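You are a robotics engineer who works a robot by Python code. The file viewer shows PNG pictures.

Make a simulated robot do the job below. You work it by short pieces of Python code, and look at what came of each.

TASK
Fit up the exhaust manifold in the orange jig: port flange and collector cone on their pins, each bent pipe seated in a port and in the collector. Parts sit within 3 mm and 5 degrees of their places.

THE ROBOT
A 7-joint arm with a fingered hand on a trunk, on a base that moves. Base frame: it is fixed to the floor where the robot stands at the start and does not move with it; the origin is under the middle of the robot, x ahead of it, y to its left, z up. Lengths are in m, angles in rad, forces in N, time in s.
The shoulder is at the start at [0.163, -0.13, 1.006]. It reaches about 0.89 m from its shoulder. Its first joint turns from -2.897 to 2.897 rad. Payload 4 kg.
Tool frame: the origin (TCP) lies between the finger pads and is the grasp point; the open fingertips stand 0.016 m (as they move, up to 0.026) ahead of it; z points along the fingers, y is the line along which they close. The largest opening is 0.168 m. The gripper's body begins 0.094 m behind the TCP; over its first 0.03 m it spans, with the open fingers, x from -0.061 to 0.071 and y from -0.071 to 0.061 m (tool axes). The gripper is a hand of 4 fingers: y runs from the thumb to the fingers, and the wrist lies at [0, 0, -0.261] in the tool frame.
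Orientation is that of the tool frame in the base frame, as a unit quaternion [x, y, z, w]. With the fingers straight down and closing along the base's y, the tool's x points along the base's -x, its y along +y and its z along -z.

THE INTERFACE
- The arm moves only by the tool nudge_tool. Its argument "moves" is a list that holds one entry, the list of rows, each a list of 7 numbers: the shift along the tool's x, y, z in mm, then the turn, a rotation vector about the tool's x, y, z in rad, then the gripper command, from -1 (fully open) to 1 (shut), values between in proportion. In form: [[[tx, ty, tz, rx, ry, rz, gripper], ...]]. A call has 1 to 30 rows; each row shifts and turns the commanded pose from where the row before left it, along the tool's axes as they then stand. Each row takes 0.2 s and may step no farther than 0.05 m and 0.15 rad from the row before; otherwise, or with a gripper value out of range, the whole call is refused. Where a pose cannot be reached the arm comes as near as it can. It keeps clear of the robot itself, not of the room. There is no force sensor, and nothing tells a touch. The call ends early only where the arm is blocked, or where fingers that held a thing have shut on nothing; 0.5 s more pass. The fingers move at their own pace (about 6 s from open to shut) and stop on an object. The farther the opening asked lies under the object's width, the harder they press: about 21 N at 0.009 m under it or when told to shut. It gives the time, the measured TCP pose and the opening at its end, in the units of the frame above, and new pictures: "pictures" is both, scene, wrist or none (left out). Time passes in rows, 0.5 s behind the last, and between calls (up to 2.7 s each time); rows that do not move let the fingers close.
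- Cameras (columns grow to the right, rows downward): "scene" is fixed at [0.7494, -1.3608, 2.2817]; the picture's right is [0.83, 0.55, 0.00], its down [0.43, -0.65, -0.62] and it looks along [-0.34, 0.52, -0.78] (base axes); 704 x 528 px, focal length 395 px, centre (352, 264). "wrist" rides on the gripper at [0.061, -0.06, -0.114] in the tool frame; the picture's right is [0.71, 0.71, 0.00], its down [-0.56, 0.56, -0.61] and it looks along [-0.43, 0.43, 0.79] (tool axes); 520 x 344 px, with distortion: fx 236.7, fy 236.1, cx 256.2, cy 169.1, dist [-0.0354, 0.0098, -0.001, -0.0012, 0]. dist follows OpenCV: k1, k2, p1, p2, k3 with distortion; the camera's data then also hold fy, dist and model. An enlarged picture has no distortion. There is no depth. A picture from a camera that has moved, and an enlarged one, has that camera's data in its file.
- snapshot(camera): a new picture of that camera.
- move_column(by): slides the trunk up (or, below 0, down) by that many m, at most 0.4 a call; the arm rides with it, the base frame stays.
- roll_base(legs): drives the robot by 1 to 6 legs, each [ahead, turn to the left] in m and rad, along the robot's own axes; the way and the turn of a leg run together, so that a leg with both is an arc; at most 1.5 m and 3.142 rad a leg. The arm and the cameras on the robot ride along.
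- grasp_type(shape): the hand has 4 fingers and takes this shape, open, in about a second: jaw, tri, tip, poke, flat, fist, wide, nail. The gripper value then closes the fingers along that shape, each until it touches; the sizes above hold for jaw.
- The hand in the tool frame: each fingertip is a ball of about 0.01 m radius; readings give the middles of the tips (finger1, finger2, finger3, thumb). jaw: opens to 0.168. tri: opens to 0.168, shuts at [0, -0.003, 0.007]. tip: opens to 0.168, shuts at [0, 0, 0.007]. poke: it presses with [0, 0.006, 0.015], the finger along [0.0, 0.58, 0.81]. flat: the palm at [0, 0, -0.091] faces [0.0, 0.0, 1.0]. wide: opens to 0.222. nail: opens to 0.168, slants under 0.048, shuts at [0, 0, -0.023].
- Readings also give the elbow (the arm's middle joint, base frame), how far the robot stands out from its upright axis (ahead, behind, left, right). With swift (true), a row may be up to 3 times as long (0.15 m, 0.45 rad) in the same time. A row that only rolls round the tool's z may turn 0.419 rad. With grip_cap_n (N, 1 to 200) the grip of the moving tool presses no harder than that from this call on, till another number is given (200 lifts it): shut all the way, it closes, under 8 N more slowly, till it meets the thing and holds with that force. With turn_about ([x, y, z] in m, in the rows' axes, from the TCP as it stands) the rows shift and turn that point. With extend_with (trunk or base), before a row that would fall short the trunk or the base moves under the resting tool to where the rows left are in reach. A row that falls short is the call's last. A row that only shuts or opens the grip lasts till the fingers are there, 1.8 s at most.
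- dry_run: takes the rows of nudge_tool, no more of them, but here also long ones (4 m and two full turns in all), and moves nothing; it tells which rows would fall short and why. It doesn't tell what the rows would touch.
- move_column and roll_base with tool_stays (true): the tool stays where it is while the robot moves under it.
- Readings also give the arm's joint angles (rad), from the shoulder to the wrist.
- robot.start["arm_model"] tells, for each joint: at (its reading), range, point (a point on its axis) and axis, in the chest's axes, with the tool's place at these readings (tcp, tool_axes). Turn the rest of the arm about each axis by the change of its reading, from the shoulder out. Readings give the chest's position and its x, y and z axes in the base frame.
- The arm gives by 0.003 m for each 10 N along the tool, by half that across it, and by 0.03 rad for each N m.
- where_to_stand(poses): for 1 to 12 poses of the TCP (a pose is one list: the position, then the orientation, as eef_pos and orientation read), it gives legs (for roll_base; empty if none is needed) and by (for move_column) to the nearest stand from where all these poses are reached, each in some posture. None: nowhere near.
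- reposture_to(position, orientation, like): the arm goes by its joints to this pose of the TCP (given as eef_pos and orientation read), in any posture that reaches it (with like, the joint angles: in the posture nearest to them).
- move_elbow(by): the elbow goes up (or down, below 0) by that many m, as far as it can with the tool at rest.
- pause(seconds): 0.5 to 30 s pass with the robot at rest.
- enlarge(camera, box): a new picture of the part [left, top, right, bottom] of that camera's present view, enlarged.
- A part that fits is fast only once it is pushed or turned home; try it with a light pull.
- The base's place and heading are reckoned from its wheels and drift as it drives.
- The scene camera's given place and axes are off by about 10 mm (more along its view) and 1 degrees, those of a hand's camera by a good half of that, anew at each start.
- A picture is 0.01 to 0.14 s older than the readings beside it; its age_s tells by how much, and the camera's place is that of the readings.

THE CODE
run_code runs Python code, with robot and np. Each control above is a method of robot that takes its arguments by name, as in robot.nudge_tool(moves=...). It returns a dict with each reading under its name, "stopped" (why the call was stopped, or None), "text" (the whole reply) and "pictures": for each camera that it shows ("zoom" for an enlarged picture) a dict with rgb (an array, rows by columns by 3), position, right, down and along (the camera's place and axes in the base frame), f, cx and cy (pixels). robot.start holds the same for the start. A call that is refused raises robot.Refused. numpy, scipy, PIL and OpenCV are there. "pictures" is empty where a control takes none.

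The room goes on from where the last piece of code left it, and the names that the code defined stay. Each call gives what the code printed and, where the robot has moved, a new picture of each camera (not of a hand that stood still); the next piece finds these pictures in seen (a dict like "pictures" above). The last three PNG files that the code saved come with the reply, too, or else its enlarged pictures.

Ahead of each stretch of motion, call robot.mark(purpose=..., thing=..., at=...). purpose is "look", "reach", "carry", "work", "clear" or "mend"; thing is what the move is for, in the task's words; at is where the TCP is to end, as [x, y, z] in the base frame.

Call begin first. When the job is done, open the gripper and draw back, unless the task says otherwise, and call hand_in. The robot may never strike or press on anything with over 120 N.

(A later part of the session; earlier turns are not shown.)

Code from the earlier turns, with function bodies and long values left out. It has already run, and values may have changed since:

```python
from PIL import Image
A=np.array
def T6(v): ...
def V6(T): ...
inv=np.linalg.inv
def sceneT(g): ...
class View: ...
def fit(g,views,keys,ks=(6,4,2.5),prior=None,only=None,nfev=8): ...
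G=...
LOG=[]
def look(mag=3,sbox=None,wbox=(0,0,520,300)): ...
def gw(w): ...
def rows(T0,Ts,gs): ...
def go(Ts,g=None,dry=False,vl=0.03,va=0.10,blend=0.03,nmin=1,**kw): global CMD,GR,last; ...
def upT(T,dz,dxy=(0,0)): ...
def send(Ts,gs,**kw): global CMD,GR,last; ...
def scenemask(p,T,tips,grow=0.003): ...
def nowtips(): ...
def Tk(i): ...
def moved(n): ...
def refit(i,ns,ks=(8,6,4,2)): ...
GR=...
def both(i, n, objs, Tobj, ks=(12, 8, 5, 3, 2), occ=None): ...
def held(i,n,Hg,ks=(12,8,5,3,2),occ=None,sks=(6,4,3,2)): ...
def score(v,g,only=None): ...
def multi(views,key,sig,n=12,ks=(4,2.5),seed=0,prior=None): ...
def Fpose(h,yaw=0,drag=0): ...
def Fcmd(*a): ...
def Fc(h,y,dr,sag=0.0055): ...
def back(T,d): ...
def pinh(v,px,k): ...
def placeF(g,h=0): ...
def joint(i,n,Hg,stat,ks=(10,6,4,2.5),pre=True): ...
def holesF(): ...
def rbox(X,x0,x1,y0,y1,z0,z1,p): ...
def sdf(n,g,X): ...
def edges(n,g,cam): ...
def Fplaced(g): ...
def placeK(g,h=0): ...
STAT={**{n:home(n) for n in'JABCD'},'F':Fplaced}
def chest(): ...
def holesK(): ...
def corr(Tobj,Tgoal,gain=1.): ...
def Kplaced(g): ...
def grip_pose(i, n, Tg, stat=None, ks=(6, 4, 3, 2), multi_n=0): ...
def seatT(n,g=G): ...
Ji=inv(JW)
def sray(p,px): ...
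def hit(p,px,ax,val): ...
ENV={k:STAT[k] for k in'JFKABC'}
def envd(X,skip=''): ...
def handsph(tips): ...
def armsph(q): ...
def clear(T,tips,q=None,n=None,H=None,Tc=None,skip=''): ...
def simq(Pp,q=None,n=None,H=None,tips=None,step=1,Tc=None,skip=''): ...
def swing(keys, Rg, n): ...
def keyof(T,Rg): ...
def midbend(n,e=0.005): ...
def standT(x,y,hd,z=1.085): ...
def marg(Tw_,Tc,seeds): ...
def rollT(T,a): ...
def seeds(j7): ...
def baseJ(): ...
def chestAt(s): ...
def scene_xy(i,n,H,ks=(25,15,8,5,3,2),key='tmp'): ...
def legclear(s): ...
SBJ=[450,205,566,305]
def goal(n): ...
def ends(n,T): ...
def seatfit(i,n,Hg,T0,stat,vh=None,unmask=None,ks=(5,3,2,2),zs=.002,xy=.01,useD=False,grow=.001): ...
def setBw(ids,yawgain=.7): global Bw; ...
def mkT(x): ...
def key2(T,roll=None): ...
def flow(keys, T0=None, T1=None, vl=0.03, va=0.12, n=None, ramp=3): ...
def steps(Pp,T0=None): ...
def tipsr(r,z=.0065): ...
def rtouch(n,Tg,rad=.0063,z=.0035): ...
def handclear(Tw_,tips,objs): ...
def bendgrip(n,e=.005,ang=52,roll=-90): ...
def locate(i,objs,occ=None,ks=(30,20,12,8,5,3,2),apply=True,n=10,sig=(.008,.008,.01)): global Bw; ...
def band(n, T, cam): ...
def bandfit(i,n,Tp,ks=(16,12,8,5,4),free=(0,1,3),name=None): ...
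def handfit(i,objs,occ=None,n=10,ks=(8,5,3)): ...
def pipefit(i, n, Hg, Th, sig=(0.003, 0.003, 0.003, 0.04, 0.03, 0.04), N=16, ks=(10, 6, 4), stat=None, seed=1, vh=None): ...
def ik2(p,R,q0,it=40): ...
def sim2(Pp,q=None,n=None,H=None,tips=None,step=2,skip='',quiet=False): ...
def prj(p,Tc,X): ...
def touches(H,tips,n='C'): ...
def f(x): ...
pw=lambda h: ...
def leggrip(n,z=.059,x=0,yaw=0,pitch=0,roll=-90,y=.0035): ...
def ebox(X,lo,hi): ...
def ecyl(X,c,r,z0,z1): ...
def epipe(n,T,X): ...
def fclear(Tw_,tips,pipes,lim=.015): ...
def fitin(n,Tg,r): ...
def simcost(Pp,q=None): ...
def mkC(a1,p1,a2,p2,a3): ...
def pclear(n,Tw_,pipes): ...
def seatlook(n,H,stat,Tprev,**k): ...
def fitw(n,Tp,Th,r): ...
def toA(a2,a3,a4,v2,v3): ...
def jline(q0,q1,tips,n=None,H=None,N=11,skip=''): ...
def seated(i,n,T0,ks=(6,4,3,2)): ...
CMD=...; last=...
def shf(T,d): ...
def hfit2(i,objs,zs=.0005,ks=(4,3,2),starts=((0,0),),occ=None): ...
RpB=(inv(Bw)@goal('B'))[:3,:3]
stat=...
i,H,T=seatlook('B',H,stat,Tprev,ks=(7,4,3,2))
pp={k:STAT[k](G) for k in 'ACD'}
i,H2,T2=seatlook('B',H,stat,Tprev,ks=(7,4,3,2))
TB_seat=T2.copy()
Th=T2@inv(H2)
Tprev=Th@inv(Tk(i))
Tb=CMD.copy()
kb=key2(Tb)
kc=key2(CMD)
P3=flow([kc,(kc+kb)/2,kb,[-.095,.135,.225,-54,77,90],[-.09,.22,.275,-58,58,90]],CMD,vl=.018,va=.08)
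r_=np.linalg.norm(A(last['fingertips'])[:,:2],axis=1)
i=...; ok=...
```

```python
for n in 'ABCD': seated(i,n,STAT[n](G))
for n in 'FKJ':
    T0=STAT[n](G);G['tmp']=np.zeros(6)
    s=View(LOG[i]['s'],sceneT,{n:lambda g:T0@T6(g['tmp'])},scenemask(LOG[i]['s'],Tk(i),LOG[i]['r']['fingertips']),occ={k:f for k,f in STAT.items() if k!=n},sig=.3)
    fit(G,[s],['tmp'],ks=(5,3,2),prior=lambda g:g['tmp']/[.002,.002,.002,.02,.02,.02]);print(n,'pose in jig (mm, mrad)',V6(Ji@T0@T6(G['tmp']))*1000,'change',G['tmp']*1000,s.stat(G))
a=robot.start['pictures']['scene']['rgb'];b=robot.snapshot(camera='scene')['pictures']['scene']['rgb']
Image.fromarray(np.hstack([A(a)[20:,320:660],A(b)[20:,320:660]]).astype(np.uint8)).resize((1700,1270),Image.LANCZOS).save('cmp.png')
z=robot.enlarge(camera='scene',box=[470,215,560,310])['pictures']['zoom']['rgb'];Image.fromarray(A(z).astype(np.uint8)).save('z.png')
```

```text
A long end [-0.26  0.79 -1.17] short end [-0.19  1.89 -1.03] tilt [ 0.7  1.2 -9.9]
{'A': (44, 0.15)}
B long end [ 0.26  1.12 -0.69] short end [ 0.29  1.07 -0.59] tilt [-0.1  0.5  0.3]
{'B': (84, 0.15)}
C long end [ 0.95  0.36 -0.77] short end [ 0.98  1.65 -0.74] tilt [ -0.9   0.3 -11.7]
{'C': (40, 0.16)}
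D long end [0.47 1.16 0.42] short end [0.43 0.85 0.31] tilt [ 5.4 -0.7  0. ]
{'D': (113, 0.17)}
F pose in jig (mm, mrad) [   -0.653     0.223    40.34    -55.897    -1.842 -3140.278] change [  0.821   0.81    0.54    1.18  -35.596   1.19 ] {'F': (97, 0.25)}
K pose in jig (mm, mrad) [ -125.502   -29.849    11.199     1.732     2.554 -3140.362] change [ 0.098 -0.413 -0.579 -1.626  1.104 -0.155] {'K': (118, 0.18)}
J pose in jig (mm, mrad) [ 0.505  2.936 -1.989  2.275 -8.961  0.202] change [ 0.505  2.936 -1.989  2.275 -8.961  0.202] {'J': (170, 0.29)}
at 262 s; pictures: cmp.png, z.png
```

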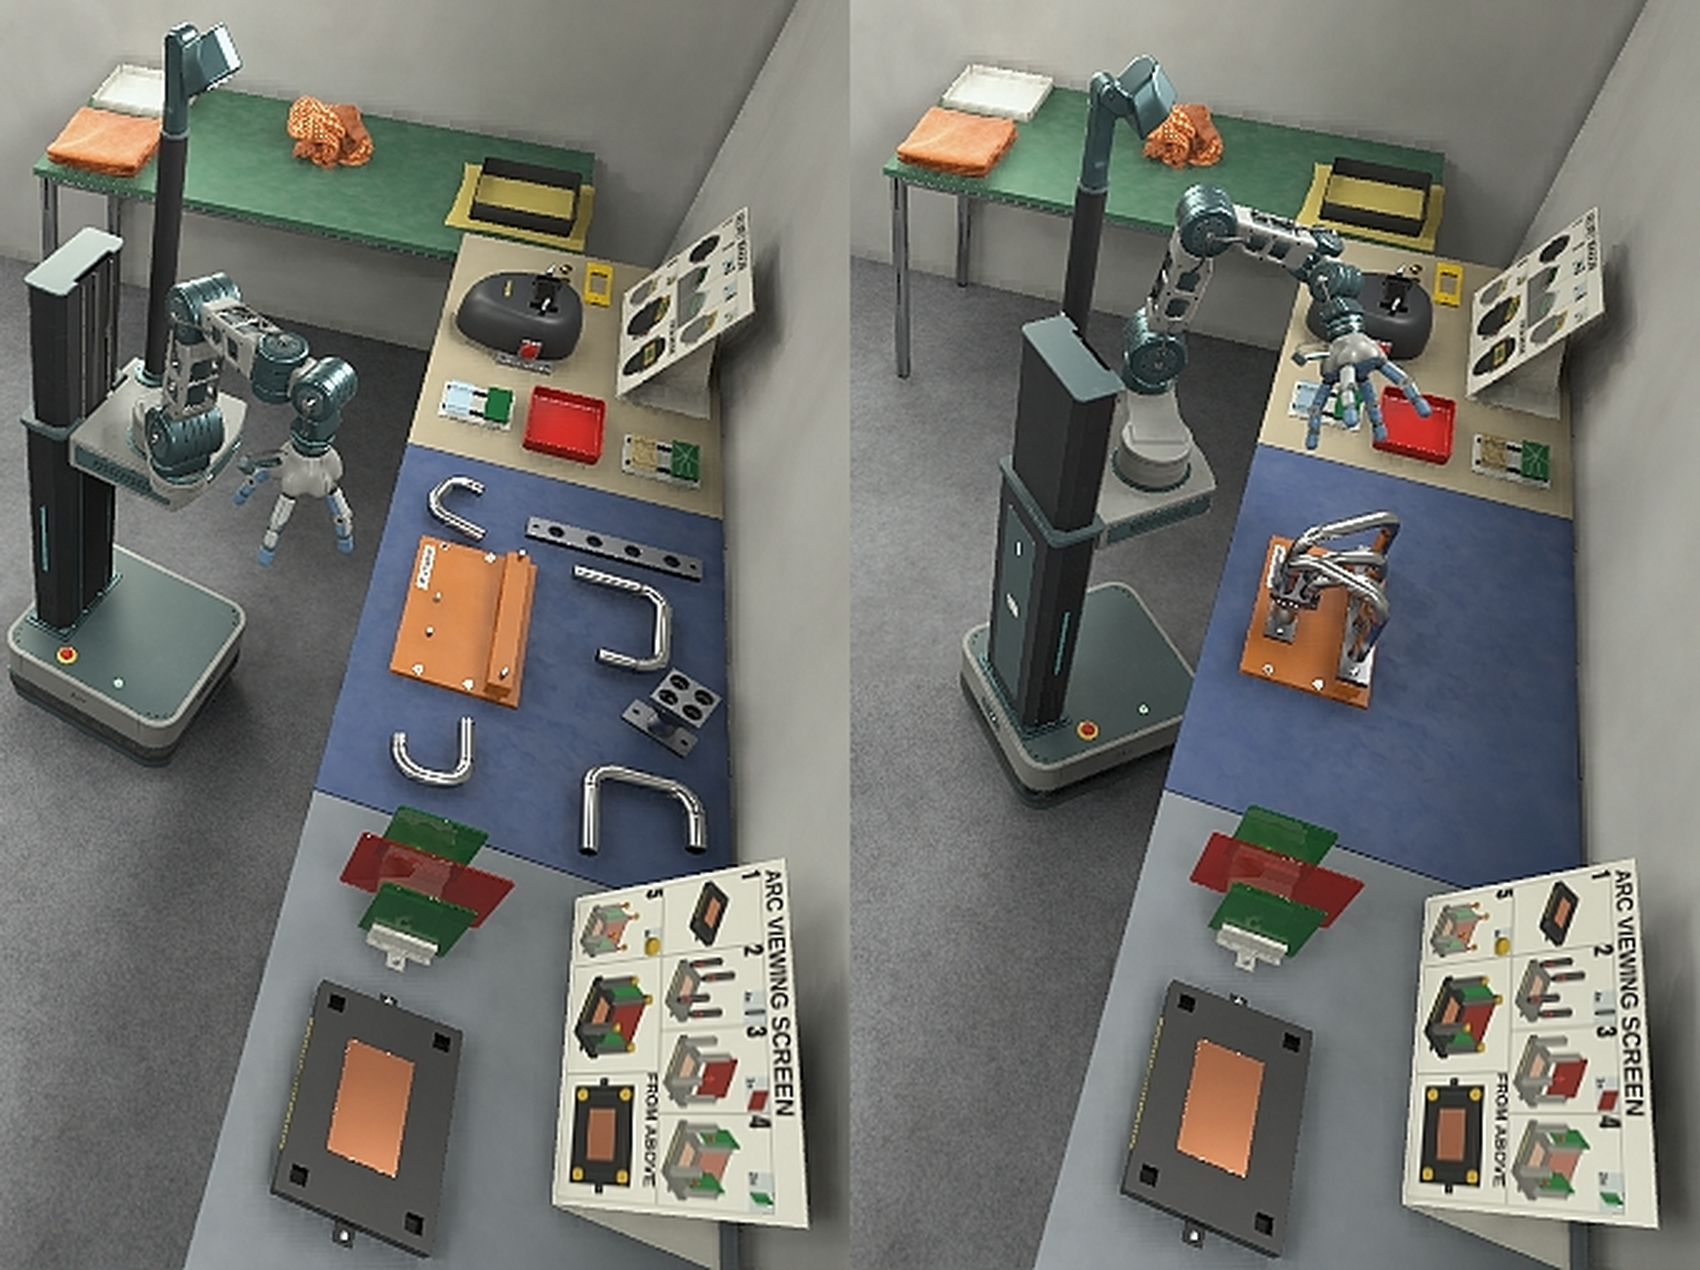

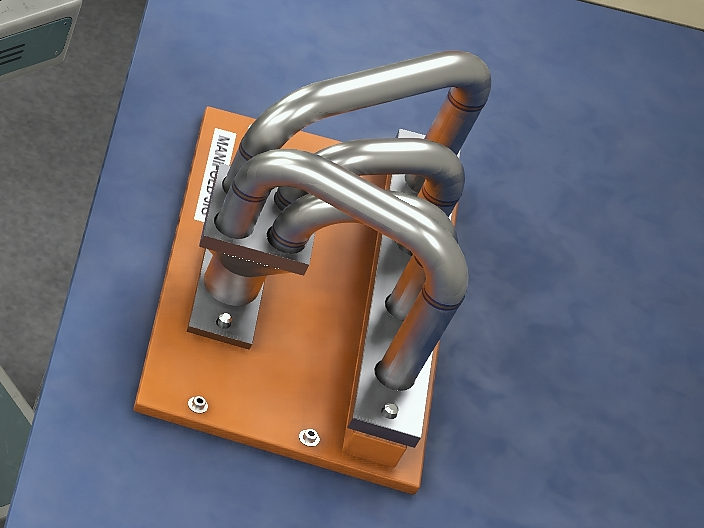

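Request:
hand_in()

```text
Handed in.
```

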